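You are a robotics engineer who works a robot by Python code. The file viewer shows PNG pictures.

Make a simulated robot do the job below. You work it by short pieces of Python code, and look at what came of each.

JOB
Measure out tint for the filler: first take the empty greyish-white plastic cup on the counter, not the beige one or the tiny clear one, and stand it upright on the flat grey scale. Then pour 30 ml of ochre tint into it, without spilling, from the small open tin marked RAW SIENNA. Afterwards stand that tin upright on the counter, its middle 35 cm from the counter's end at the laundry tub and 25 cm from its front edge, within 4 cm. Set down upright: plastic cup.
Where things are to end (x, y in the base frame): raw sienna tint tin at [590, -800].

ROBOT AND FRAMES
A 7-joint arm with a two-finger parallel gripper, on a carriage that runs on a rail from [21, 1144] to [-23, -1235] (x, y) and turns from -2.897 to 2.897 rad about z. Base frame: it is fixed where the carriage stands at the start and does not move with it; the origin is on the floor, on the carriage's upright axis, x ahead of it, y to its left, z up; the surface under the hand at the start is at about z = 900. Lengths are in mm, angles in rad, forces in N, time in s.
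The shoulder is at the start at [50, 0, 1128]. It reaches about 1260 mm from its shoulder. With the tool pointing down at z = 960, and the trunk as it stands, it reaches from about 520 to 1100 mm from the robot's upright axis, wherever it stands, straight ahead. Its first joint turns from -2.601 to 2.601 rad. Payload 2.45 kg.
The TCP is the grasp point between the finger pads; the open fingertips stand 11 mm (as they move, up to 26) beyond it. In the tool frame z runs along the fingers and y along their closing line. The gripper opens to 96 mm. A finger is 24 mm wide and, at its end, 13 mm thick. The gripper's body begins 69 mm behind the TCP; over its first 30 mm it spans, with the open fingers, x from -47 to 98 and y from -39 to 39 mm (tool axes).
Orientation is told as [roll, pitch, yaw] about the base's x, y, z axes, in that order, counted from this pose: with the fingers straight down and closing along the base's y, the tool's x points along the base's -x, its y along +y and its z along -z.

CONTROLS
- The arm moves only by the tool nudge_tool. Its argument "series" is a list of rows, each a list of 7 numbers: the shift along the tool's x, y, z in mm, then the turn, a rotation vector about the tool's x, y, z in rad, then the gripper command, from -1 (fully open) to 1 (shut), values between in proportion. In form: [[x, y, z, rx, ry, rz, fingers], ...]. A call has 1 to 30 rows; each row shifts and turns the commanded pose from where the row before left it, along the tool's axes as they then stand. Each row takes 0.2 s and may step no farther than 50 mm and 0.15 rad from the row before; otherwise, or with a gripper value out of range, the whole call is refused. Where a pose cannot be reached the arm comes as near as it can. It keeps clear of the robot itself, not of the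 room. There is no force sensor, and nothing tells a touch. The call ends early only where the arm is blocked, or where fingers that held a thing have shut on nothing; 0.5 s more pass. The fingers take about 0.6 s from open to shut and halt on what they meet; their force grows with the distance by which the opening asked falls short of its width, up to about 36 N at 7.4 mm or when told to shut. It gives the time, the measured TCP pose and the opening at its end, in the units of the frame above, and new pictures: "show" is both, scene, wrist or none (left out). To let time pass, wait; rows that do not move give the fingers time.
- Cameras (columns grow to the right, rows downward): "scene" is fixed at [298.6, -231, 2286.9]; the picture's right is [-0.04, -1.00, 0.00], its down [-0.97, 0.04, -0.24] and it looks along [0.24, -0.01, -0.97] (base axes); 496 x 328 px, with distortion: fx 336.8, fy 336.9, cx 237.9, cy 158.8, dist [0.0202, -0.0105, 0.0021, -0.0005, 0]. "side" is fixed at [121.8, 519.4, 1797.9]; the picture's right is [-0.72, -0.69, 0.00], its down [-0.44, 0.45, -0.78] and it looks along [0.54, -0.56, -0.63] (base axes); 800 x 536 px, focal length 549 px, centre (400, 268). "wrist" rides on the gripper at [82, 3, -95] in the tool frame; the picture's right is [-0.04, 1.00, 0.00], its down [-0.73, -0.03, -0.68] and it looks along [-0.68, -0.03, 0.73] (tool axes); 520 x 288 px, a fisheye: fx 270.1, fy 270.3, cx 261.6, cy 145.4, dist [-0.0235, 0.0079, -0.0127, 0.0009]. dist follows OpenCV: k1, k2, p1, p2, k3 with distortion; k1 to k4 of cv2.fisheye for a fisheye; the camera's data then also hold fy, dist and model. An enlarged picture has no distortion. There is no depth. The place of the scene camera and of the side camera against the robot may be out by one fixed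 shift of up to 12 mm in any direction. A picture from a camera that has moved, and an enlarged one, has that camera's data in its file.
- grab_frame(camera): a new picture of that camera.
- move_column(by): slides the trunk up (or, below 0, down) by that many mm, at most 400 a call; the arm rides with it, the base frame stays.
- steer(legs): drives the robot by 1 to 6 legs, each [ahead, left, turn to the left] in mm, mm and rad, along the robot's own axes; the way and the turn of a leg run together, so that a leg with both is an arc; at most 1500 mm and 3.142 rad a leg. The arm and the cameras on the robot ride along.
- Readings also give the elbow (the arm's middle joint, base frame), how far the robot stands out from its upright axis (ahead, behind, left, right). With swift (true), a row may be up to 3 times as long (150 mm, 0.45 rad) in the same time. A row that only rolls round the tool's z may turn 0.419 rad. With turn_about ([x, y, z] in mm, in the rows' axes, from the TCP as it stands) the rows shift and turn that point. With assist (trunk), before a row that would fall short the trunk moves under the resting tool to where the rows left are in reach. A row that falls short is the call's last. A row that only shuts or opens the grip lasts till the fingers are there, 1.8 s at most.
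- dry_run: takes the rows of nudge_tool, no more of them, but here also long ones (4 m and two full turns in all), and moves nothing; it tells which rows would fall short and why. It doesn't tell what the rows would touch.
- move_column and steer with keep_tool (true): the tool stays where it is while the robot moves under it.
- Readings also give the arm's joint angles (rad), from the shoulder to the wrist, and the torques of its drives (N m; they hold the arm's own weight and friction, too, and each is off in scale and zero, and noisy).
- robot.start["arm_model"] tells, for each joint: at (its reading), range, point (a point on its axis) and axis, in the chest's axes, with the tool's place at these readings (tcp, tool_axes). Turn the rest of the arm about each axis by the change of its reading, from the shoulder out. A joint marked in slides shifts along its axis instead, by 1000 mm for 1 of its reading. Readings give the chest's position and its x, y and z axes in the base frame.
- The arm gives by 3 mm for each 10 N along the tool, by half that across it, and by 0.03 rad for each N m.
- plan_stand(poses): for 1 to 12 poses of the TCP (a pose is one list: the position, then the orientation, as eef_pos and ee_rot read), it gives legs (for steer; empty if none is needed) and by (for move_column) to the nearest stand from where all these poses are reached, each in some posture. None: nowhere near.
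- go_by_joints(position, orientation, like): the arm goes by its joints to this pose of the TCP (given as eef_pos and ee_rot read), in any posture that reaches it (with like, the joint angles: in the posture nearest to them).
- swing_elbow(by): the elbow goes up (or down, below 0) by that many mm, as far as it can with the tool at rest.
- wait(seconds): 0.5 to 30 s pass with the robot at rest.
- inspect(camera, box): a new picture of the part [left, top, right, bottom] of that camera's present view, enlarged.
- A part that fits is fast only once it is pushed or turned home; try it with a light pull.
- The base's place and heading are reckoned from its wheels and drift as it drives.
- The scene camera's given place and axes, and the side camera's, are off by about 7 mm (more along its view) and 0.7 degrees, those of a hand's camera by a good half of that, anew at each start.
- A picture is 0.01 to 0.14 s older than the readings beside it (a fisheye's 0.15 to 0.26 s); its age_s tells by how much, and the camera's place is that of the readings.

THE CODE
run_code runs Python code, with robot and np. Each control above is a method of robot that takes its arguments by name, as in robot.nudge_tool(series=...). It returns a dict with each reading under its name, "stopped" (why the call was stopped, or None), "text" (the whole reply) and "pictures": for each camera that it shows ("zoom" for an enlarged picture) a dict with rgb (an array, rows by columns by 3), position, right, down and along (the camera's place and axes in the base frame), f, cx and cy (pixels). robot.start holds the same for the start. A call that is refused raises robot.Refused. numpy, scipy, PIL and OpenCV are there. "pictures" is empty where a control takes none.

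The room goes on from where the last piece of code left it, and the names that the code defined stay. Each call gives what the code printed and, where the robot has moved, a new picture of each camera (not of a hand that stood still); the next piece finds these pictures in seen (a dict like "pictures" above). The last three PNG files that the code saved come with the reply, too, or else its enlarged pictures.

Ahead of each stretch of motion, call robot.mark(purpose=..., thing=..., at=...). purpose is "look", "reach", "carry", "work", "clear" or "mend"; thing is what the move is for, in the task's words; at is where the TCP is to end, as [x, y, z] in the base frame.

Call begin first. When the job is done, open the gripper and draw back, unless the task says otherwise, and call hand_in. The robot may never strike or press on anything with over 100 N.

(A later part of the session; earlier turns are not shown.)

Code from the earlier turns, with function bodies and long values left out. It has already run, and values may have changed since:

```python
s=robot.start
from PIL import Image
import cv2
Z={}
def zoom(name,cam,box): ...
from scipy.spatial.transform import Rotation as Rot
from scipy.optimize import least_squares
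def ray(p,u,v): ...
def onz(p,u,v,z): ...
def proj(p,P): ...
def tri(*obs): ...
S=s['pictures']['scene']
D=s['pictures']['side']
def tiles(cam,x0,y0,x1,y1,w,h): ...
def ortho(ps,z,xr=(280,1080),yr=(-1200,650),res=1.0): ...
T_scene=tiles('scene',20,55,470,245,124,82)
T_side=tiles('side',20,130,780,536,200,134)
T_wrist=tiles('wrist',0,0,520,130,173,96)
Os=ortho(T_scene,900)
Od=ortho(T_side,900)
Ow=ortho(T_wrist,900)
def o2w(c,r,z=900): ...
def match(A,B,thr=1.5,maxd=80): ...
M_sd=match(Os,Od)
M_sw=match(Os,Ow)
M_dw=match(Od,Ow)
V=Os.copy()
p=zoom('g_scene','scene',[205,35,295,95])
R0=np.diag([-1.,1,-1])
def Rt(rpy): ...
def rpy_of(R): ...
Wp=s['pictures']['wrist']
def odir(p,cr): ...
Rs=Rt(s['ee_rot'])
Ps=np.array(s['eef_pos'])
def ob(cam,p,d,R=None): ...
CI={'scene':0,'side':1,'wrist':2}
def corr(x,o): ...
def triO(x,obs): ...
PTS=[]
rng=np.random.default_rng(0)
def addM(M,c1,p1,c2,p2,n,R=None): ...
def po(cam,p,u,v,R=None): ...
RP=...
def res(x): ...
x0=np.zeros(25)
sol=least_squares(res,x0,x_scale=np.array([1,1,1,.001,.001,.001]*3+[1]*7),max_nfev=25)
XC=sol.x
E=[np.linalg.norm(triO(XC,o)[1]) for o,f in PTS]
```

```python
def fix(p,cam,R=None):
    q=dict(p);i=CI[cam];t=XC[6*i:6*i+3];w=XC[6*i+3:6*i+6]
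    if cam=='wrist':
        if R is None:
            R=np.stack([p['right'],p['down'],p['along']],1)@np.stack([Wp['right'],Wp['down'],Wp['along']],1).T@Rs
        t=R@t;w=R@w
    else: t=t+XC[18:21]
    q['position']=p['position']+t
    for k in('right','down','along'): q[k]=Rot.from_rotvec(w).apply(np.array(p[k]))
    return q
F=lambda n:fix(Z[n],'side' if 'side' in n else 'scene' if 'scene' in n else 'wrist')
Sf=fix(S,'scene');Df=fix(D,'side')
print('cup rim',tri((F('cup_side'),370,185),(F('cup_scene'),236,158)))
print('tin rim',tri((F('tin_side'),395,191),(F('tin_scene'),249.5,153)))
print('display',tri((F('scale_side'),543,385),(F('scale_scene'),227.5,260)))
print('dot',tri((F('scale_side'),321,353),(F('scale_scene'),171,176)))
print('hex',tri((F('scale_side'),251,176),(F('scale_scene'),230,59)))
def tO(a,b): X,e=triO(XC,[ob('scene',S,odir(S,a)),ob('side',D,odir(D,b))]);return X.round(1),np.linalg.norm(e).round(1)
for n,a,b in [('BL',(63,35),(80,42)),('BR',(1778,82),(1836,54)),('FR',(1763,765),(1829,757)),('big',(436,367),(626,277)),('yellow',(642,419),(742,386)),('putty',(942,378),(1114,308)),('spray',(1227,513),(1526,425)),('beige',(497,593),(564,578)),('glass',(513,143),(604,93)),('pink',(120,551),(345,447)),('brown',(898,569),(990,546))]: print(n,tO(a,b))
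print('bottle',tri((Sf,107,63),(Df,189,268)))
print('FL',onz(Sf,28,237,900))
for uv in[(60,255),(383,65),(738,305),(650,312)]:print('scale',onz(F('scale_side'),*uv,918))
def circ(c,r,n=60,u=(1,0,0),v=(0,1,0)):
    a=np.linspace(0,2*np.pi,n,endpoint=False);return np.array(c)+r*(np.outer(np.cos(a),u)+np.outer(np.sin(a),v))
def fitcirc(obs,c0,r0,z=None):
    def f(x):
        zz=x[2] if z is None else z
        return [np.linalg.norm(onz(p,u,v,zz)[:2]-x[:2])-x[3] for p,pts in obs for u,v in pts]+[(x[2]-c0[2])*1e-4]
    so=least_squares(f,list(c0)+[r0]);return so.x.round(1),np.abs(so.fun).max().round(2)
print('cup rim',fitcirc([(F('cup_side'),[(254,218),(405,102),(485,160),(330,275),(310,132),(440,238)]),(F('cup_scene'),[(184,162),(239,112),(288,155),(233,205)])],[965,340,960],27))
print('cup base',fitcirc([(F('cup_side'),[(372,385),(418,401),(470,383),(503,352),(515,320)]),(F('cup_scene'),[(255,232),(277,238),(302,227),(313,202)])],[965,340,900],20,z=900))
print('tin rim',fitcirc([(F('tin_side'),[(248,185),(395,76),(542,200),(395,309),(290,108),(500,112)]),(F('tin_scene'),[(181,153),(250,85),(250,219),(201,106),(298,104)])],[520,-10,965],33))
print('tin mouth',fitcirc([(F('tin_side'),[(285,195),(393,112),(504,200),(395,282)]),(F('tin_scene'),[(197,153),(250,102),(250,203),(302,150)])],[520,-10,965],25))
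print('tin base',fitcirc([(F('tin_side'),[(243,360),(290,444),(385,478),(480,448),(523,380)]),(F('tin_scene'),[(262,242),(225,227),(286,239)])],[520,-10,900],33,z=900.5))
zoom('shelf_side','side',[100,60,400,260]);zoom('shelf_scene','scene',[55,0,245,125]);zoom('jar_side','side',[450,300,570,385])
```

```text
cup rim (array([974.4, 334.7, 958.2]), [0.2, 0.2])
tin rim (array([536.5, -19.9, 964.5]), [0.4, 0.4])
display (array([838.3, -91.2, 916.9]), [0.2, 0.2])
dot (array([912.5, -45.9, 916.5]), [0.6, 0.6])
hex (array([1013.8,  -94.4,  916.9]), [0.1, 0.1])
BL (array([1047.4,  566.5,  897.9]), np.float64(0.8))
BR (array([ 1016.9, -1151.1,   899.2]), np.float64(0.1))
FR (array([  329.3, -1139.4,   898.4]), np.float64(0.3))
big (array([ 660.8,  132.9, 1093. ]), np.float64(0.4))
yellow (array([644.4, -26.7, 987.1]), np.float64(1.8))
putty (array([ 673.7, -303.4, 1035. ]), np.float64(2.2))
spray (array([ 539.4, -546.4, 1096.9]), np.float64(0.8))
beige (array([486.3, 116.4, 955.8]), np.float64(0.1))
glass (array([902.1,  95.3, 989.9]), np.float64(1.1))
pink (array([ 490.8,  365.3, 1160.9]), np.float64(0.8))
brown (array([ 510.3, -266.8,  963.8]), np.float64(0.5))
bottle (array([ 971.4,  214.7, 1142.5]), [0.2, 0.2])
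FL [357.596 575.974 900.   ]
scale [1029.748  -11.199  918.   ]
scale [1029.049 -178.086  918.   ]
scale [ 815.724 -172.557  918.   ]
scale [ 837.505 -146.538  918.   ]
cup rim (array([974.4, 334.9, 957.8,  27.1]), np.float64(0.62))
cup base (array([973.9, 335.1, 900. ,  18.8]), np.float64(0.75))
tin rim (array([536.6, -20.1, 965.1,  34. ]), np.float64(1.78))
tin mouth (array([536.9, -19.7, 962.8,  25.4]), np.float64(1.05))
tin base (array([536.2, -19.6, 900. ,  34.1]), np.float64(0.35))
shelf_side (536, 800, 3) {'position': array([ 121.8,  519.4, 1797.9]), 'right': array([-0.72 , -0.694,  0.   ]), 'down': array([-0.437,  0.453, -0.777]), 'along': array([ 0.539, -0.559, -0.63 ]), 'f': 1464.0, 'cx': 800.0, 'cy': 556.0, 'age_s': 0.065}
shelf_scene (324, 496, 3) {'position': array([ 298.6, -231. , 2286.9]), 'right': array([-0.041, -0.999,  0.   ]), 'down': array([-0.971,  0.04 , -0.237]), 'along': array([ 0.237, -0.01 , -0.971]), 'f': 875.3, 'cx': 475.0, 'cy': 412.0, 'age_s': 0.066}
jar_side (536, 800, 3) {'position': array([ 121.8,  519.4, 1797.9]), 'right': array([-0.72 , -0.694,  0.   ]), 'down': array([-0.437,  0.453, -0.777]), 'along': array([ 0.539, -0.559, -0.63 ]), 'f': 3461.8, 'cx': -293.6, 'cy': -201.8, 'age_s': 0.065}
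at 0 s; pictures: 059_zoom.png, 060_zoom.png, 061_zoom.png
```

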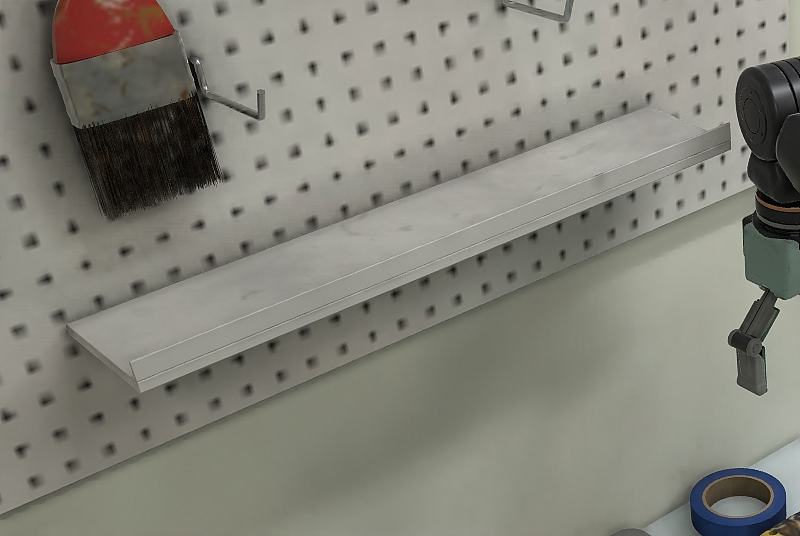

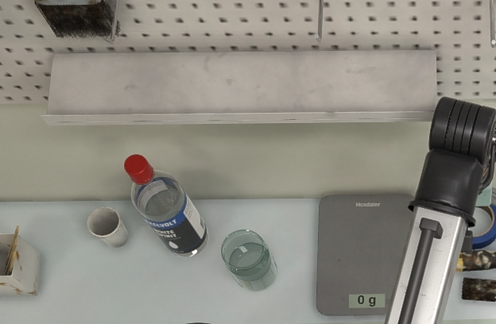

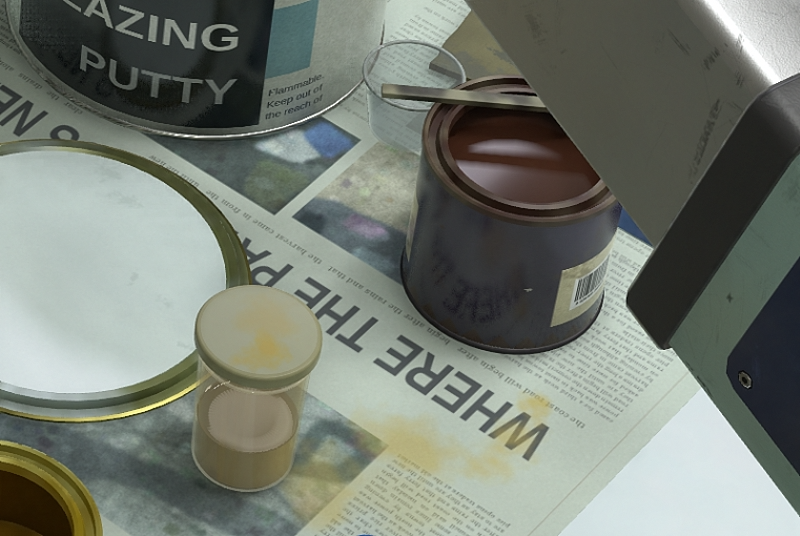

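```python
print('shelf L top',tri((F('shelf_side'),131,361),(F('shelf_scene'),41,115)),'L bottom',tri((F('shelf_side'),140,393),(F('shelf_scene'),48,125)),'back',tri((F('shelf_side'),67,324),(F('shelf_scene'),53,54)),tri((F('shelf_side'),649,106),(F('shelf_scene'),436,50)))
print('jar base',fitcirc([(F('jar_side'),[(192,450),(210,482),(243,492),(275,483),(294,455)])],[530,-150,900],18,z=900))
print('sticks',tO((123,82),(224,13)),'holder',tO((60,96),(127,59)),tO((138,172),(190,138)))
for z in(935,938,941,944):print(z,fitcirc([(F('tin_side'),[(292,207),(320,189),(350,180),(392,176),(440,185),(470,200),(498,224)])],[536,-20,z],32,z=z))
print('bottle base',fitcirc([(Sf,[tuple(proj(S,o2w(*q))[0]) for q in[(452,110),(443,138),(415,150),(385,140)]])],[971,215,900],38,z=903))
CYL={'bottle':(971,215,41,1145),'glass':(902,95,40,992),'big':(661,133,100,1095),'yellow':(644,-27,42,989),'putty':(674,-303,73,1037),'spray':(539,-546,34,1099),'beige':(486,116,22,957),'pink':(480,345,50,1163),'brown':(510,-267,36,972),'holder':(910,512,48,1060),'jar':(527,-145,20,962),'sponge':(465,-655,62,930)}
def Rhead(psi,th,up):
    # fingers point along heading psi, tilted th from straight down; up: camera on the leading side
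    h=np.array([np.cos(psi),np.sin(psi),0]);k=np.array([0,0,1.])
    z=h*np.sin(th)-k*np.cos(th);x=(h*np.cos(th)+k*np.sin(th))*(1 if up else -1)
    return np.stack([x,np.cross(z,x),z],1)
from scipy.interpolate import CubicSpline,PchipInterpolator
def gcmd(gap): return float(np.clip(1-2*gap/96,-1,1))
def path(wps,n,ramp=0.3):
    P=np.array([w[0] for w in wps],float);Ra=wps[0][1]
    rv=np.array([Rot.from_matrix(w[1]@Ra.T).as_rotvec() for w in wps]);g=np.array([w[2] for w in wps],float)
    d=np.r_[0,np.cumsum(np.hypot(np.linalg.norm(np.diff(P,axis=0),axis=1),200*np.linalg.norm(np.diff(rv,axis=0),axis=1)))];d/=d[-1]
    t=(np.arange(n)+.5)/n;v=np.sin(np.pi/2*np.clip(np.minimum(t,1-t)/ramp,0,1))**1.5;u=np.cumsum(v)/v.sum();u[-1]=1
    f=lambda A:PchipInterpolator(d,A,axis=0)(u)
    return [(p,Rot.from_rotvec(r).as_matrix()@Ra,gg) for p,r,gg in zip(f(P),f(rv),f(g))]
def rows_of(p0,Ra,poses):
    rows=[]
    for p,R,g in poses:
        rows.append([float(a) for a in list(Ra.T@(p-p0))+list(Rot.from_matrix(Ra.T@R).as_rotvec())+[np.clip(g,-1,1)]]);p0,Ra=p,R
    return rows
def body(p,R,g,sh,held=None):
    gap=(1-g)*48;L=[]
    for sy in(-1,1):
        for z in(15,0,-15):L.append((p+R@[0,sy*(gap/2+4),z],13,'finger'))
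        L.append((p+R@[0,sy*(gap/2+11),-32],15,'pivot'))
        for x in(-32,0,32):
            for z in(-84,-115):L.append((p+R@[x,sy*27,z],17,'body'))
        for z in(-88,-110):L.append((p+R@[82,sy*15,z],20,'cam'))
    w=p-R[:,2]*216.6;L+=[(w,62,'wrist'),(p-R[:,2]*160,50,'wrist')]
    n=np.linalg.norm(w-sh)
    for a in np.arange(100,n,30):L.append((sh+(w-sh)*a/n,75 if a<380 else 55,'arm'))
    if held:L.append((p+[0,0,held[0]],held[1],'held'))
    return L
def clear(poses,sh,held=None,top=7):
    best={}
    for i,(p,R,g) in enumerate(poses):
        for c,r,nm in body(p,R,g,np.array(sh,float),held):
            ds={k:np.hypot(max(np.hypot(c[0]-x,c[1]-y)-rr,0),max(c[2]-zt,0))-r for k,(x,y,rr,zt) in CYL.items()}
            ds['wall']=1037+0.018*c[1]-c[0]-r
            ds['shelf']=np.linalg.norm(np.maximum(np.maximum(np.array(SH[0])-c,c-np.array(SH[1])),0))-r
            for k,d in ds.items():
                if k not in best or d<best[k][0]:best[k]=(round(d),nm,i)
    ex=[np.linalg.norm(p-R[:,2]*216.6-sh) for p,R,g in poses]
    print(sorted(best.items(),key=lambda a:a[1][0])[:top],'ext',round(min(ex)),round(max(ex)))
last=s
def cur(): return np.array(last['eef_pos']),Rt(last['ee_rot'])
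def show(r): print({k:r[k] for k in('stopped','time','eef_pos','ee_rot','finger_gap','joint angles','joint torques','chest position','robot x, y, heading')})
def go(poses,dry=False,**kw):
    global last
    rows=rows_of(*cur(),poses);A=np.array(rows)
    if dry:
        print('max step',np.linalg.norm(A[:,:3],axis=1).max().round(1),np.linalg.norm(A[:,3:6],axis=1).max().round(3));print(robot.dry_run(series=rows)['text']);return
    last=robot.nudge_tool(series=rows,**kw);show(last);return last
```

```text
shelf L top (array([ 925.3,  254.7, 1339. ]), [0.2, 0.2]) L bottom (array([ 925.1,  256. , 1317.7]), [0.3, 0.3]) back (array([1019.5,  253.8, 1325.8]), [0.1, 0.1]) (array([1012. , -224.2, 1325.2]), [0.1, 0.1])
jar base (array([ 527.4, -143.5,  900. ,   16.6]), np.float64(0.66))
sticks (array([ 935.3,  436.1, 1029.5]), np.float64(0.9)) holder (array([944.4, 519.1, 983.1]), np.float64(0.2)) (array([885.9, 459.5, 963.7]), np.float64(5.7))
935 (array([533.7, -17.6, 935. ,  31.9]), np.float64(0.2))
938 (array([532.3, -15.7, 938. ,  31.8]), np.float64(0.19))
941 (array([530.9, -13.9, 941. ,  31.7]), np.float64(0.19))
944 (array([529.4, -12. , 944. ,  31.6]), np.float64(0.19))
bottle base (array([972. , 217. , 900. ,  39.4]), np.float64(0.76))
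at 0 s; pictures: none, as the robot has not moved
```

```python
SH=([917,-225,1316],[1040,257,1341])
CUP=np.array([974.2,335.0])
Rc=Rhead(0.0,np.radians(22),False)
Pc=np.array([*CUP,953.])-Rc[:,2]*3
p0,Ra=cur()
pre=Pc-Rc[:,2]*85
wps=[(p0,Ra,-1),([850,-170,1135],Rhead(0,np.radians(10),False),-1),([845,200,1120],Rhead(0,np.radians(20),False),gcmd(84)),([880,318,1095],Rc,gcmd(78)),(pre,Rc,gcmd(78))]
PA=path(wps,24)
PB=path([(pre,Rc,gcmd(78)),(Pc,Rc,gcmd(78))],8,.5)
for zs in(1128,1198):
    clear(PA,[50,0,zs]);clear(PB,[50,0,zs])
go(PA,dry=True);print(pre,Pc)
```

```text
[('shelf', (-11, 'wrist', 0)), ('bottle', (26, 'pivot', 23)), ('big', (49, 'arm', 23)), ('pink', (54, 'arm', 23)), ('holder', (65, 'pivot', 22)), ('wall', (82, 'finger', 23)), ('glass', (105, 'finger', 13))] ext 762 894
[('big', (-3, 'arm', 7)), ('bottle', (15, 'pivot', 7)), ('wall', (51, 'finger', 7)), ('pink', (53, 'arm', 2)), ('shelf', (64, 'wrist', 0)), ('holder', (66, 'pivot', 0)), ('beige', (122, 'arm', 7))] ext 884 907
[('shelf', (-11, 'wrist', 0)), ('bottle', (26, 'pivot', 23)), ('big', (57, 'cam', 15)), ('pink', (64, 'arm', 23)), ('holder', (65, 'pivot', 22)), ('wall', (82, 'finger', 23)), ('glass', (105, 'finger', 13))] ext 746 879
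[('bottle', (15, 'pivot', 7)), ('big', (19, 'arm', 7)), ('wall', (51, 'finger', 7)), ('pink', (57, 'arm', 4)), ('shelf', (64, 'wrist', 0)), ('holder', (66, 'pivot', 0)), ('glass', (142, 'pivot', 4))] ext 878 907
max step 45.2 0.053
every row is in reach
[ 941.235  335.    1034.592] [973.076 335.    955.782]
at 0 s; pictures: scene, wrist, side
```

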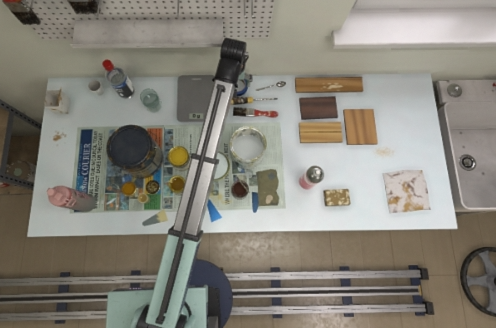

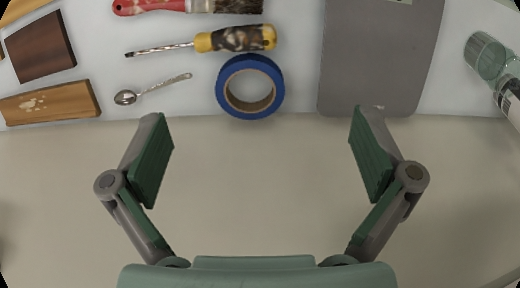

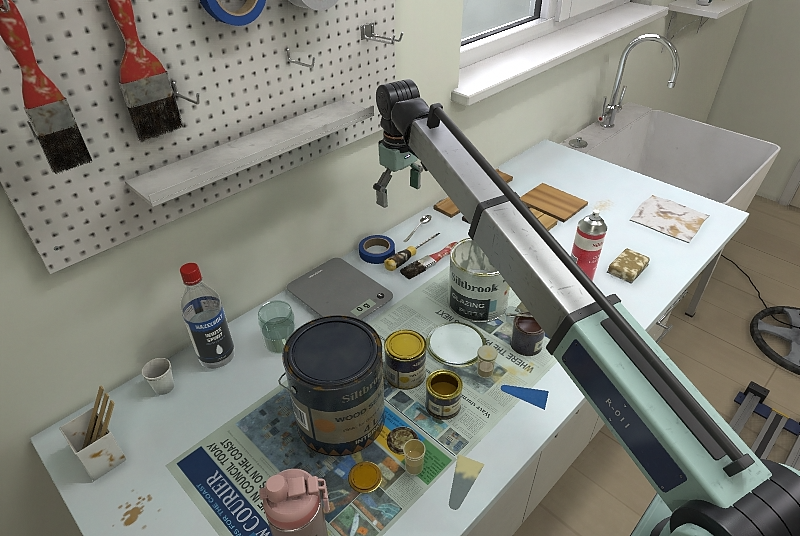

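```python
CYL['holder']=(915,488,46,985);CYL['sticks']=(915,452,30,1032)
Rc=Rhead(np.radians(-10),np.radians(18),False)
Pc=np.array([*CUP,953.])-Rc[:,2]*3
p0,Ra=cur()
pre=Pc-Rc[:,2]*80
wps=[(p0,Ra,-1),([850,-245,1137],Rhead(0,np.radians(4),False),-1),([835,-130,1135],Rhead(0,np.radians(10),False),-1),([840,200,1120],Rhead(np.radians(-6),np.radians(17),False),gcmd(84)),([885,325,1095],Rc,gcmd(78)),(pre,Rc,gcmd(78))]
PA=path(wps,26)
clear(PA[3:],[50,0,1128]);clear(PA[5:],[50,0,1128]);clear([(Pc,Rc,gcmd(78))],[50,0,1128])
print([ (p-R[:,2]*216.6).round() for p,R,g in PA[:7]])
robot.mark(purpose='reach',thing='greyish-white plastic cup',at=Pc.tolist())
go(PA)
zoom('a_side','side',[90,270,270,410]);zoom('a_wrist','wrist',[160,50,360,220]);zoom('a_scene','scene',[50,45,170,125])
```

```text
[('shelf', (26, 'wrist', 0)), ('bottle', (31, 'pivot', 22)), ('sticks', (35, 'finger', 19)), ('big', (50, 'arm', 22)), ('pink', (50, 'arm', 20)), ('holder', (65, 'finger', 22)), ('wall', (69, 'body', 22))] ext 763 911
[('bottle', (31, 'pivot', 20)), ('sticks', (35, 'finger', 17)), ('shelf', (47, 'wrist', 0)), ('big', (50, 'arm', 20)), ('pink', (50, 'arm', 18)), ('holder', (65, 'finger', 20)), ('wall', (69, 'body', 20))] ext 763 911
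[('big', (1, 'arm', 0)), ('bottle', (18, 'pivot', 0)), ('sticks', (34, 'body', 0)), ('wall', (44, 'body', 0)), ('pink', (54, 'arm', 0)), ('holder', (56, 'pivot', 0)), ('shelf', (117, 'wrist', 0))] ext 925 925
[array([ 876., -254., 1354.]), array([ 867., -253., 1354.]), array([ 848., -250., 1354.]), array([ 831., -242., 1353.]), array([ 819., -223., 1352.]), array([ 808., -190., 1350.]), array([ 800., -150., 1349.])]
{'stopped': None, 'time': 5.7, 'eef_pos': [948.0, 341.1, 1035.2], 'ee_rot': [0.0, -0.315, -0.176], 'finger_gap': 78.0, 'joint angles': [-0.4, 1.695, 0.225, 0.225, -0.171, -1.431, 0.578], 'joint torques': [0.97, 30.83, 6.84, 2.66, -0.28, 0.41, 0.21], 'chest position': [0.6, -0.3, 1128.3], 'robot x, y, heading': [0.7, 0.7, -0.002]}
a_side (536, 800, 3) {'position': array([ 121.8,  519.4, 1797.9]), 'right': array([-0.72 , -0.694,  0.   ]), 'down': array([-0.437,  0.453, -0.777]), 'along': array([ 0.539, -0.559, -0.63 ]), 'f': 2101.8, 'cx': 1242.3, 'cy': -7.7, 'age_s': 0.077}
a_wrist (520, 520, 3) {'position': array([ 842.2,  363.6, 1100.1]), 'right': array([0.213, 0.977, 0.013]), 'down': array([ 0.475, -0.116,  0.873]), 'along': array([ 0.854, -0.18 , -0.488]), 'f': 635.6, 'cx': 264.6, 'cy': 288.8, 'age_s': 0.206}
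a_scene (324, 496, 3) {'position': array([ 298.6, -231. , 2286.9]), 'right': array([-0.041, -0.999,  0.   ]), 'down': array([-0.971,  0.04 , -0.237]), 'along': array([ 0.237, -0.01 , -0.971]), 'f': 1367.4, 'cx': 764.8, 'cy': 461.5, 'age_s': 0.077}
at 6 s; pictures: scene, wrist, side, 065_zoom.png, 066_zoom.png, 067_zoom.png
```

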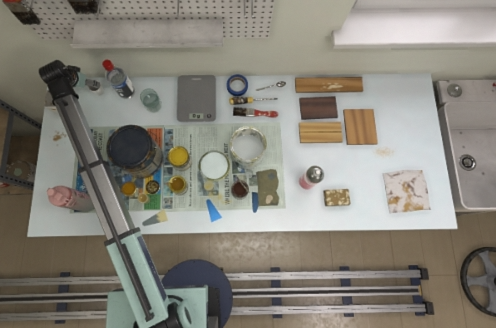

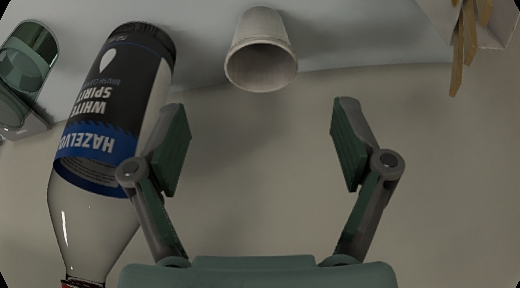

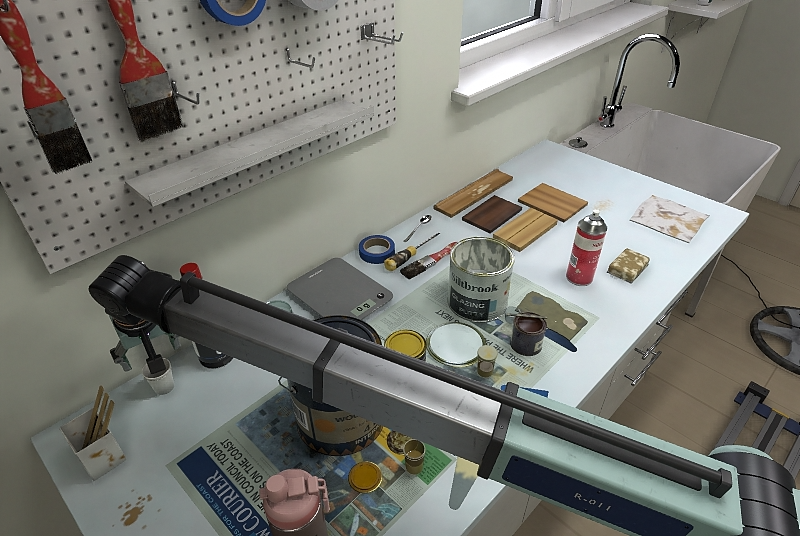

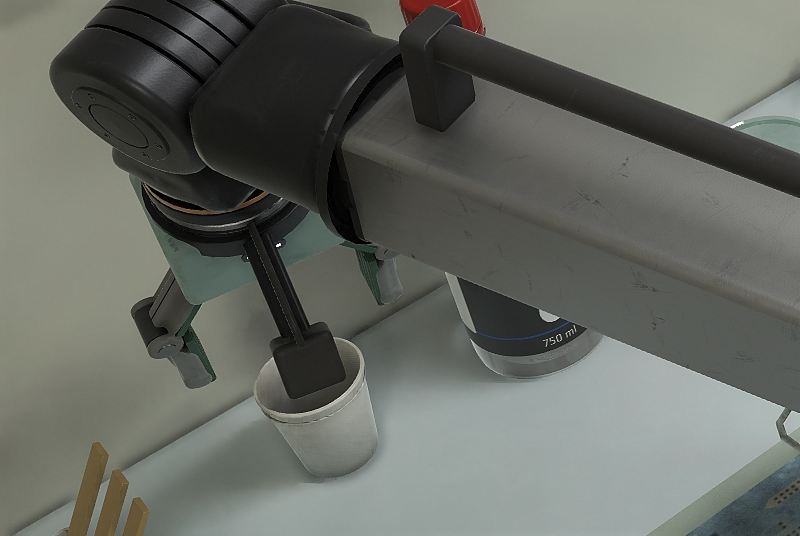

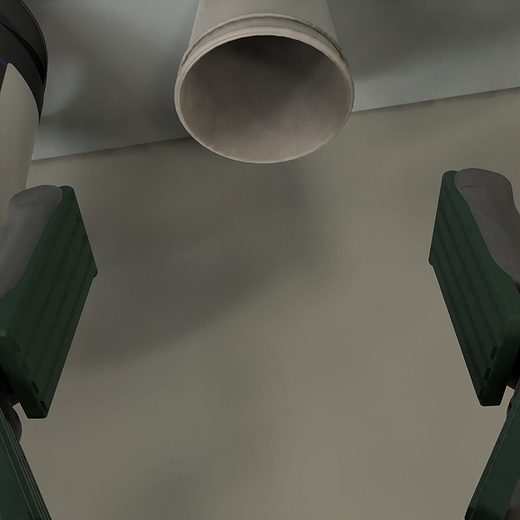

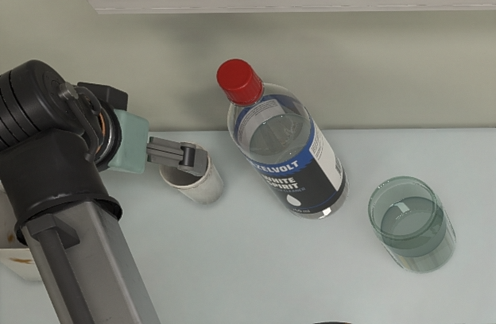

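```python
print(fitcirc([(F('a_wrist'),[(174,96),(262,164),(354,92),(205,147),(325,144),(265,27)])],[974,335,958],27,z=957.5))
print(proj(F('a_wrist'),[974.2,335,958]))
zoom('t2_scene','scene',[160,172,196,198]);zoom('t2_side','side',[430,390,470,420]);zoom('cupw_wrist','wrist',[205,0,315,100])
```

```text
(array([976.2, 336.5, 958. ,  27.1]), np.float64(0.44))
[[257.821 100.88 ]]
t2_scene (324, 496, 3) {'position': array([ 298.6, -231. , 2286.9]), 'right': array([-0.041, -0.999,  0.   ]), 'down': array([-0.971,  0.04 , -0.237]), 'along': array([ 0.237, -0.01 , -0.971]), 'f': 4211.5, 'cx': 996.0, 'cy': -164.9, 'age_s': 0.077}
t2_side (536, 800, 3) {'position': array([ 121.8,  519.4, 1797.9]), 'right': array([-0.72 , -0.694,  0.   ]), 'down': array([-0.437,  0.453, -0.777]), 'along': array([ 0.539, -0.559, -0.63 ]), 'f': 8783.8, 'cx': -400.0, 'cy': -1924.0, 'age_s': 0.077}
cupw_wrist (520, 520, 3) {'position': array([ 842.2,  363.6, 1100.1]), 'right': array([0.213, 0.977, 0.013]), 'down': array([ 0.475, -0.116,  0.873]), 'along': array([ 0.854, -0.18 , -0.488]), 'f': 1121.6, 'cx': 267.6, 'cy': 698.5, 'age_s': 0.206}
at 6 s; pictures: 069_zoom.png, 070_zoom.png, 071_zoom.png
```

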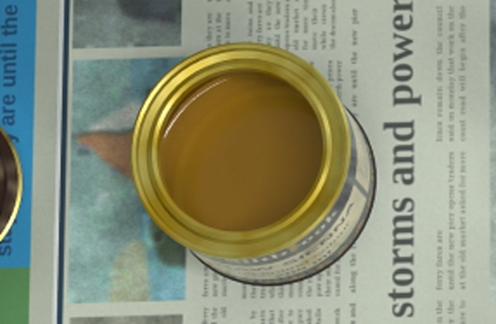

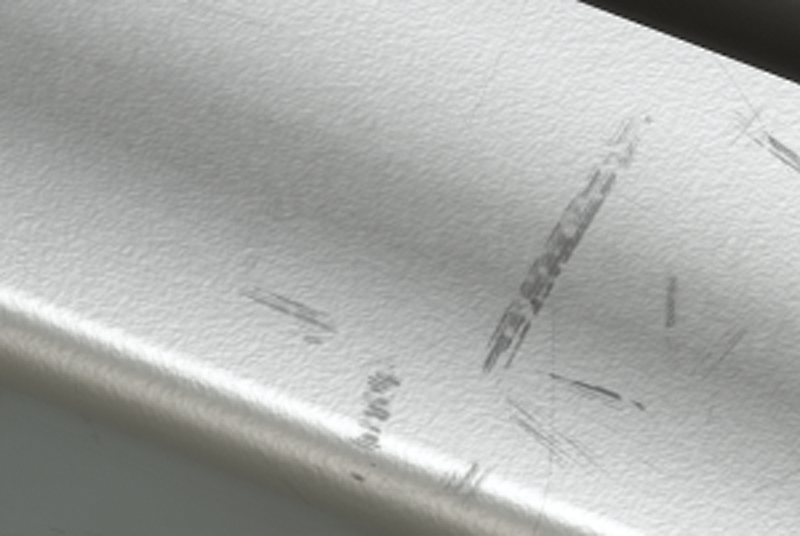

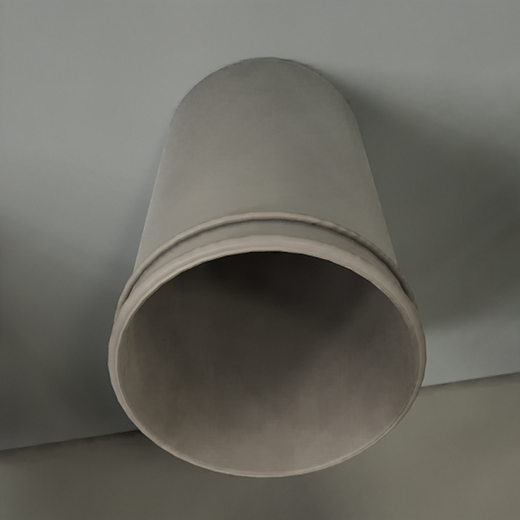

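```python
CUP=np.array([975.6,336.2])
Pc=np.array([*CUP,952.])-Rc[:,2]*3
p0,Ra=cur()
PB=path([(p0,Ra,gcmd(78)),(Pc,Rc,gcmd(72))],8,.5)
GC=gcmd(49.5)
PB+=[(Pc,Rc,gcmd(62)),(Pc,Rc,GC),(Pc,Rc,GC)]
robot.mark(purpose='reach',thing='greyish-white plastic cup',at=Pc.tolist())
go(PB)
zoom('b_side','side',[90,290,230,410]);zoom('b_wrist','wrist',[130,50,390,260]);zoom('b_scene','scene',[50,55,140,115])
```

```text
{'stopped': None, 'time': 8.5, 'eef_pos': [976.2, 336.1, 953.4], 'ee_rot': [0.006, -0.315, -0.179], 'finger_gap': 49.6, 'joint angles': [-0.384, 1.606, 0.234, 0.234, -0.166, -1.337, 0.578], 'joint torques': [2.42, 32.09, 2.81, 1.68, -0.14, 0.47, 0.18], 'chest position': [0.6, -0.3, 1128.3], 'robot x, y, heading': [0.7, 0.7, -0.002]}
b_side (536, 800, 3) {'position': array([ 121.8,  519.4, 1797.9]), 'right': array([-0.72 , -0.694,  0.   ]), 'down': array([-0.437,  0.453, -0.777]), 'along': array([ 0.539, -0.559, -0.63 ]), 'f': 2452.1, 'cx': 1472.0, 'cy': -98.3, 'age_s': 0.084}
b_wrist (520, 520, 3) {'position': array([ 870.5,  358.9, 1019.1]), 'right': array([0.214, 0.977, 0.017]), 'down': array([ 0.474, -0.119,  0.872]), 'along': array([ 0.854, -0.179, -0.488]), 'f': 458.2, 'cx': 263.7, 'cy': 238.3, 'age_s': 0.214}
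b_scene (324, 496, 3) {'position': array([ 298.6, -231. , 2286.9]), 'right': array([-0.041, -0.999,  0.   ]), 'down': array([-0.971,  0.04 , -0.237]), 'along': array([ 0.237, -0.01 , -0.971]), 'f': 1823.2, 'cx': 1018.0, 'cy': 561.1, 'age_s': 0.085}
at 9 s; pictures: scene, wrist, side, 073_zoom.png, 074_zoom.png, 075_zoom.png
```

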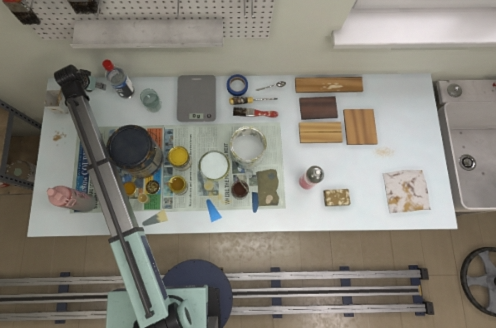

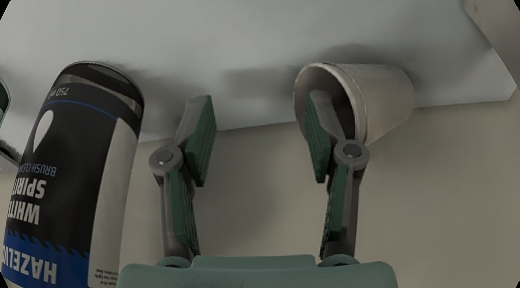

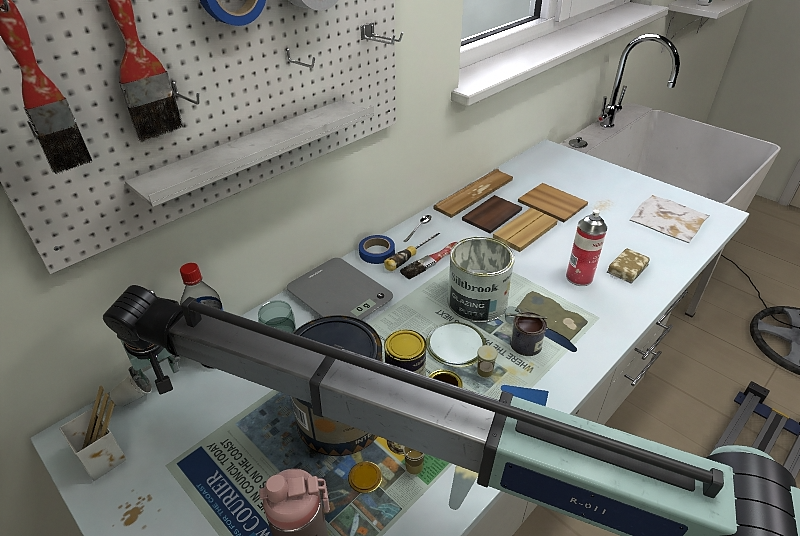

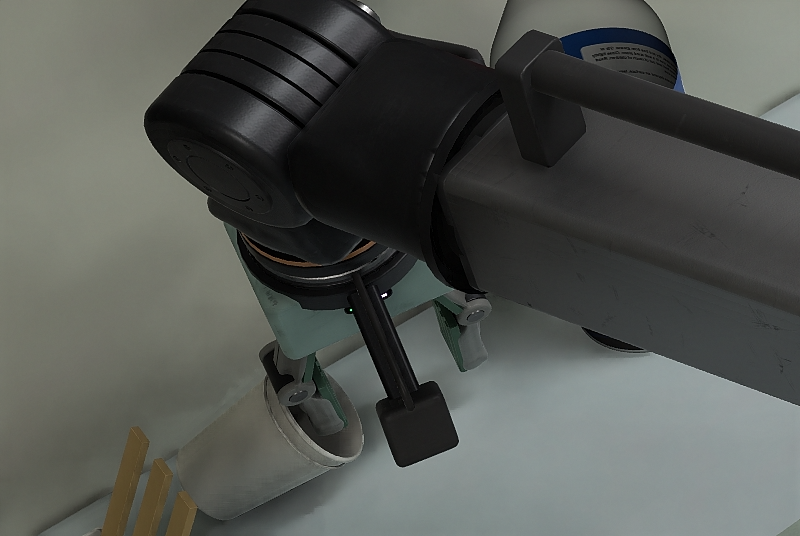

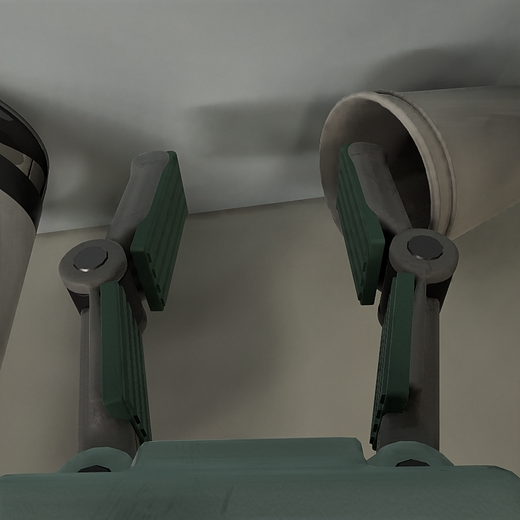

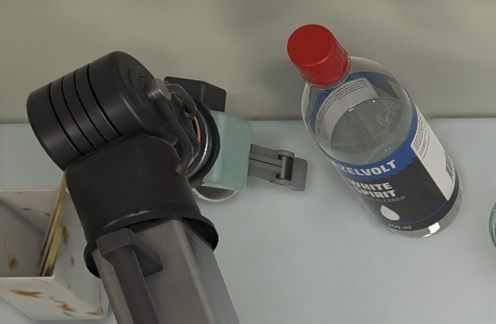

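```python
print(last['text'])
print(np.array(rows_of(p0,Ra,PB)))
zoom('c_side','side',[108,355,168,400]);zoom('c_wrist','wrist',[280,40,430,190]);zoom('c_scene','scene',[40,55,200,215])
```

```text
time: 8.5
eef_pos: [976.2, 336.1, 953.4]
ee_rot: [0.006, -0.315, -0.179]
finger_gap: 49.6
joint angles: [-0.384, 1.606, 0.234, 0.234, -0.166, -1.337, 0.578]
joint torques: [2.42, 32.09, 2.81, 1.68, -0.14, 0.47, 0.18]
elbow: [816.3, 310.5, 1155.6]
joints allow a turn about the tool's z of: [2.443, -3.491]
trunk travel left (down, up): [-633.0, 77.0]
robot x, y, heading: [0.7, 0.7, -0.002]
stands out: [1002.0, 267.0, 1356.0, 1448.0]
chest position: [0.6, -0.3, 1128.3]
chest axes: [[1.0, 0.0, 0.0], [0.0, 1.0, 0.0], [0.0, 0.0, 1.0]]
[[-0.017  0.     1.638 -0.     0.    -0.    -0.623]
 [-0.082  0.001  7.874 -0.     0.    -0.    -0.611]
 [-0.151  0.    14.415 -0.     0.    -0.    -0.59 ]
 [-0.196 -0.001 18.468 -0.     0.    -0.    -0.562]
 [-0.199 -0.003 18.468 -0.     0.    -0.    -0.535]
 [-0.158 -0.004 14.415 -0.     0.    -0.    -0.514]
 [-0.087 -0.003  7.873 -0.     0.    -0.    -0.502]
 [-0.018 -0.001  1.638 -0.     0.    -0.    -0.5  ]
 [ 0.     0.     0.     0.    -0.     0.    -0.292]
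 [ 0.     0.     0.     0.     0.     0.    -0.031]
 [ 0.     0.     0.     0.     0.     0.    -0.031]]
c_side (536, 800, 3) {'position': array([ 121.8,  519.4, 1797.9]), 'right': array([-0.72 , -0.694,  0.   ]), 'down': array([-0.437,  0.453, -0.777]), 'along': array([ 0.539, -0.559, -0.63 ]), 'f': 6539.0, 'cx': 3520.7, 'cy': -1036.3, 'age_s': 0.084}
c_wrist (520, 520, 3) {'position': array([ 870.5,  358.9, 1019.1]), 'right': array([0.214, 0.977, 0.017]), 'down': array([ 0.474, -0.119,  0.872]), 'along': array([ 0.854, -0.179, -0.488]), 'f': 729.4, 'cx': -50.2, 'cy': 367.0, 'age_s': 0.214}
c_scene (324, 496, 3) {'position': array([ 298.6, -231. , 2286.9]), 'right': array([-0.041, -0.999,  0.   ]), 'down': array([-0.971,  0.04 , -0.237]), 'along': array([ 0.237, -0.01 , -0.971]), 'f': 683.4, 'cx': 485.9, 'cy': 210.4, 'age_s': 0.085}
at 9 s; pictures: 077_zoom.png, 078_zoom.png, 079_zoom.png
```

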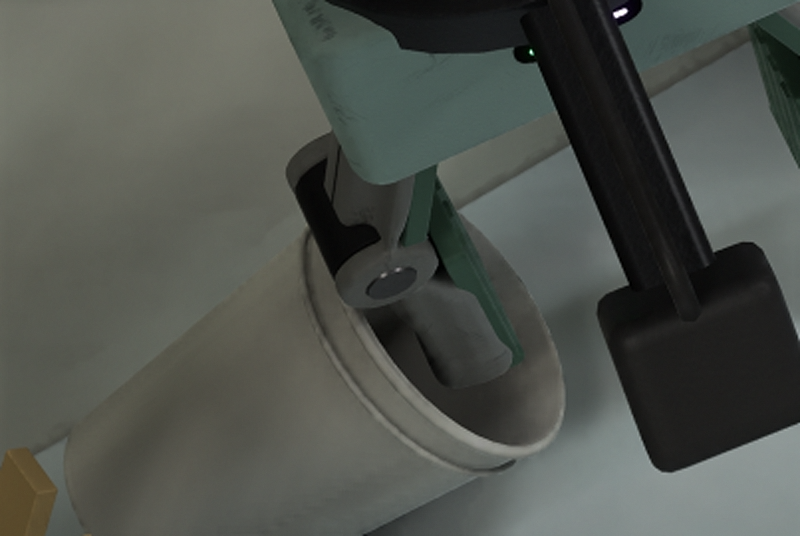

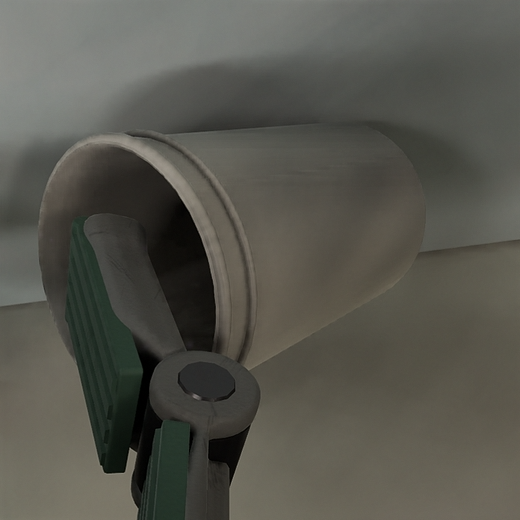

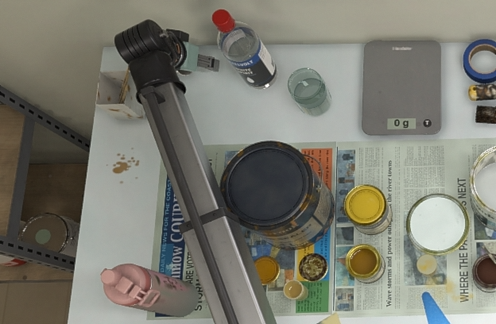

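```python
def frame(a):
    a=a/np.linalg.norm(a);u=np.cross(a,[1,0.01,0.02]);u/=np.linalg.norm(u);return a,u,np.cross(a,u)
def dcurve(p,C,pts):
    uv=proj(p,C);sc=np.linalg.norm(C.mean(0)-p['position'])/p['f']
    A=uv;B=np.roll(uv,-1,0);out=[]
    for q in np.array(pts,float):
        t=np.clip(((q-A)*(B-A)).sum(1)/((B-A)**2).sum(1),0,1);out.append(np.linalg.norm(A+t[:,None]*(B-A)-q,axis=1).min()*sc)
    return out
def axis_of(x): return Rot.from_rotvec([x[3],x[4],0]).apply([0,0,1.])
def fitpose(obs,x0):
    # obs: (picture, depth below rim, radius, pixels)
    def f(x):
        a,u,v=frame(axis_of(x));return np.concatenate([dcurve(p,circ(x[:3]-a*h,r,120,u,v),pts) for p,h,r,pts in obs])
    so=least_squares(f,x0,x_scale=[1,1,1,.02,.02]);return so.x,axis_of(so.x),np.sqrt(np.mean(so.fun**2)),so.fun.max()
obs=[(F('c_wrist'),0.5,27,[(38,245),(45,195),(70,152),(112,134),(50,310),(70,355)]),
     (F('c_wrist'),0,25.2,[(140,160),(180,200),(205,255),(216,330)]),
     (F('c_side'),0.5,27,[(565,400),(556,437),(550,330),(510,265)]),
     (F('c_side'),0,25.2,[(520,447),(470,433),(420,392),(375,335)]),
     (F('c_wrist'),57.5,18.9,[(372,126),(405,155),(426,215),(418,255),(397,285)]),
     (F('c_side'),57.5,18.9,[(64,460),(70,430),(76,515)]),(F('b_side'),57.5,18.9,[(216,519)])]
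xx,ax,e1,e2=fitpose(obs,[980,368,940,1.1,0.1]);print(xx,ax,e1,e2,'tilt',np.degrees(np.arccos(ax[2])))
a,u,v=frame(ax);B=circ(xx[:3]-a*58,18.8,72,u,v);Tt=circ(xx[:3],27,72,u,v)
print('base c',xx[:3]-a*58,'low',B[B[:,2].argmin()],'rim low',Tt[Tt[:,2].argmin()],'rim top',Tt[Tt[:,2].argmax()])
p1,R1=cur();print('in tool: rim c',R1.T@(xx[:3]-p1),'axis',R1.T@ax,'rim top',R1.T@(Tt[Tt[:,2].argmax()]-p1),'low',R1.T@(Tt[Tt[:,2].argmin()]-p1))
for n,o in [('pivotL',((F('c_wrist'),207,381),(F('c_side'),392,284))),('pivotR',((F('b_wrist'),91,259),(F('b_side'),476,315))),('tipL',((F('c_wrist'),76,220),(F('c_side'),521,362))),('tipR',((F('b_wrist'),174,153),(F('b_side'),462,370)))]:
    X,e=tri(*o);print(n,X,e,R1.T@(X-p1))
print('big',onz(F('c_scene'),268,179,1093),'bottle',onz(F('b_scene'),313,44,1142.5))
```

```text
[955.196 369.111 967.725   1.167  -0.257] [-0.2   -0.908  0.367] 3.7052462651947544 8.058787387419958 tilt 68.44528728709565
base c [966.783 421.796 946.416] low [965.596 414.986 928.933] rim low [953.49  359.331 942.616] rim top [956.901 378.891 992.833]
in tool: rim c [ 20.802  28.875 -21.672] axis [-0.081 -0.927 -0.366] rim top [ 13.083  38.945 -45.504] low [28.521 18.804  2.161]
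pivotL [960.7 375.7 973. ] [0.4, 0.4] [ 15.133  36.36  -25.328]
pivotR [952.7 299.9 969.2] [0.6, 0.6] [ 10.963 -39.684 -20.429]
tipL [969.7 361.7 934. ] [0.0, 0.0] [16.426 23.943 15.196]
tipR [974.1 308.4 921.9] [0.3, 0.3] [  7.035 -27.816  30.671]
big [ 670.927  131.708 1093.   ] bottle [ 971.165  214.144 1142.5  ]
at 9 s; pictures: none, as the robot has not moved
```

```python
def overlay(p,curves,name,k=1):
    I=cv2.resize(np.ascontiguousarray(p['rgb']).astype(np.uint8),None,fx=k,fy=k,interpolation=cv2.INTER_CUBIC)
    for C in curves:
        for q in proj(p,C):
            if abs(q).max()<5000: cv2.circle(I,(int(round(q[0]*k)),int(round(q[1]*k))),1,(255,0,0),-1)
    if name: Image.fromarray(I).save(name)
    return I
outs=[]
for i in range(14):
    x0=np.array([985,372,935,1.2,0.])+rng.normal(size=5)*[8,5,8,.25,.35]
    outs.append(fitpose(obs,x0))
outs.sort(key=lambda o:o[2])
for o in outs[:5]:print(o)
xx,ax=outs[0][:2]
a,u,v=frame(ax);B=circ(xx[:3]-a*58,18.8,72,u,v);Tt=circ(xx[:3],27,72,u,v)
print('base c',xx[:3]-a*58,'low',B[B[:,2].argmin()],'rim low',Tt[Tt[:,2].argmin()],'rim top',Tt[Tt[:,2].argmax()])
overlay(F('c_wrist'),[B,Tt],'o1.png');overlay(F('b_side'),[B,Tt],'o2.png')
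O2=ortho(tiles('scene',20,55,240,245,124,82),900,yr=(-200,650))
Image.fromarray(np.hstack([Os[:,:850],O2])).save('o3.png')
```

```text
(array([980.018, 366.78 , 942.119,   1.062,  -0.431]), array([-0.343, -0.844,  0.412]), np.float64(0.6051571018244283), np.float64(1.2424103473092454))
(array([980.018, 366.78 , 942.119,   1.062,  -0.431]), array([-0.343, -0.844,  0.412]), np.float64(0.605157101824465), np.float64(1.242410198756073))
(array([980.018, 366.78 , 942.119,   1.062,  -0.431]), array([-0.343, -0.844,  0.412]), np.float64(0.6051571018245235), np.float64(1.242409983252965))
(array([980.018, 366.78 , 942.119,   1.062,  -0.431]), array([-0.343, -0.844,  0.412]), np.float64(0.6051571018250289), np.float64(1.2424111884302864))
(array([980.018, 366.78 , 942.119,   1.062,  -0.431]), array([-0.343, -0.844,  0.412]), np.float64(0.6051571018251849), np.float64(1.2424112729723311))
base c [999.911 415.736 918.211] low [997.259 408.45  901.084] rim low [976.21  356.315 917.522] rim top [983.827 377.244 966.715]
at 9 s; pictures: o1.png, o2.png, o3.png
```

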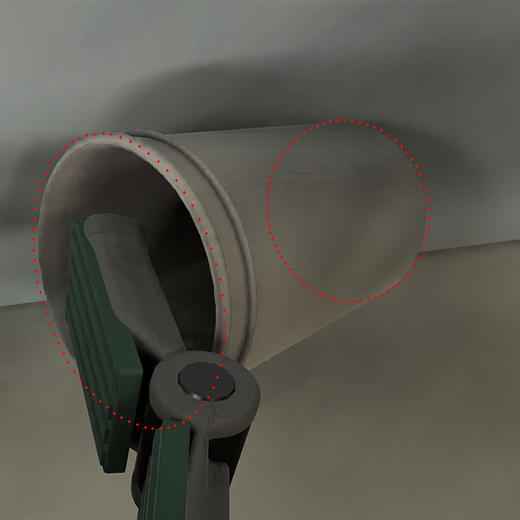

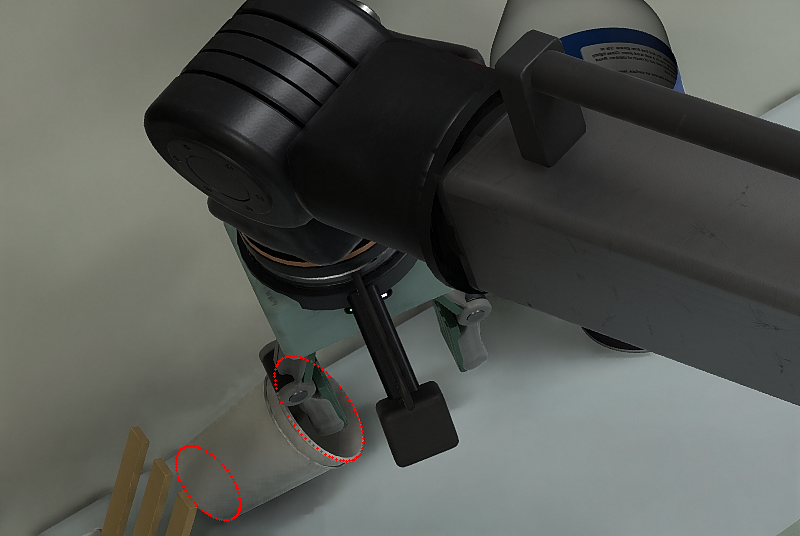

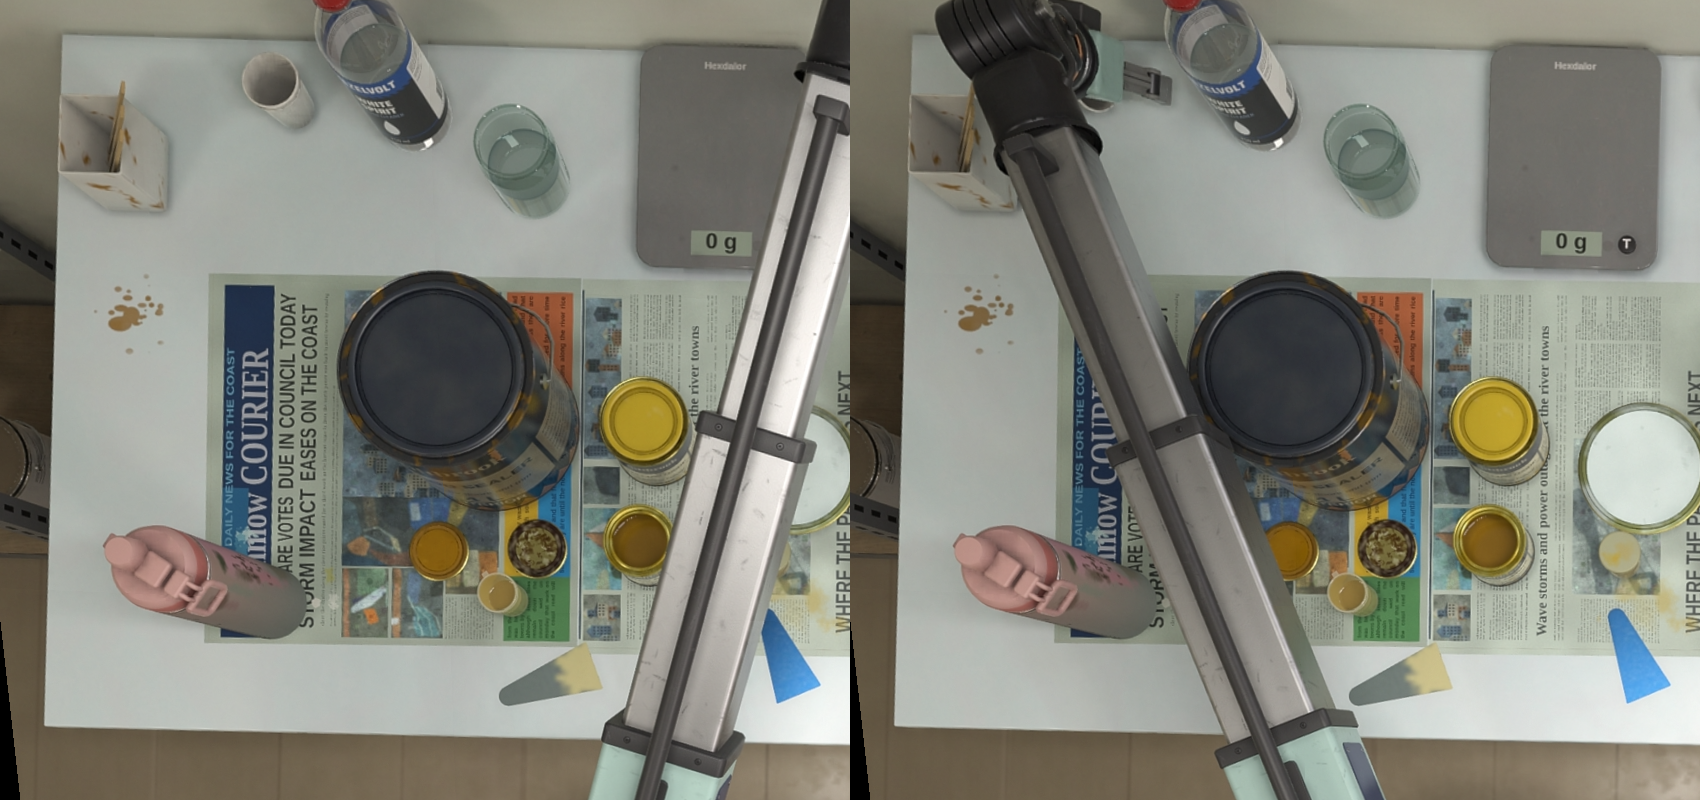

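```python
Wa=dict(Wp);Wa.update({k:Z['a_wrist'][k] for k in('position','right','down','along')});Wa=fix(Wa,'wrist')
for a_,b_ in[((453,95),(139,431)),((468,65),(163,463)),((485,26),(187,497))]: print(tri((Wa,*a_),(F('b_side'),*b_)))
p1,R1=cur()
def box(p,R,lo,hi,n=25):
    L=[]
    for i in range(3):
        j,k=[m for m in range(3) if m!=i]
        for a in(lo[j],hi[j]):
            for b in(lo[k],hi[k]):
                q=np.zeros((n,3));q[:,i]=np.linspace(lo[i],hi[i],n);q[:,j]=a;q[:,k]=b;L.append(q)
    return p+np.vstack(L)@R.T
overlay(F('b_side'),[box(p1,R1,[-30,-39,-112],[30,39,-69]),box(p1,R1,[72,-12,-112],[100,18,-85]),box(p1,R1,[-12,24.8,-15],[12,35,24])],'o2.png')
overlay(F('b_wrist'),[box(p1,R1,[-12,24.8,-15],[12,35,24]),box(p1,R1,[-12,-35,-15],[12,-24.8,24])],'o1.png',2)
print((Tt[Tt[:,2]>958]-p1)@R1)
```

```text
(array([ 931.4,  435.5, 1031.9]), [0.9, 0.9])
(array([ 910.7,  435.8, 1031.6]), [1.6, 1.6])
(array([ 889.4,  436.7, 1031.1]), [2.0, 2.0])
[[  0.235  42.693 -13.364]
 [  2.565  42.946 -13.6  ]
 [  4.914  43.106 -13.653]
 [  7.265  43.172 -13.523]
 [  9.6    43.145 -13.211]
 [ 11.9    43.023 -12.72 ]
 [ 14.149  42.809 -12.053]
 [ 16.329  42.503 -11.215]
 [-20.292  33.792   1.75 ]
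 [-19.408  34.826  -0.173]
 [-18.337  35.83   -2.015]
 [-17.088  36.796  -3.763]
 [-15.67   37.716  -5.403]
 [-14.094  38.584  -6.923]
 [-12.371  39.393  -8.312]
 [-10.516  40.136  -9.558]
 [ -8.541  40.808 -10.652]
 [ -6.463  41.404 -11.586]
 [ -4.296  41.919 -12.353]
 [ -2.058  42.35  -12.947]]
at 9 s; pictures: o2.png, o1.png
```

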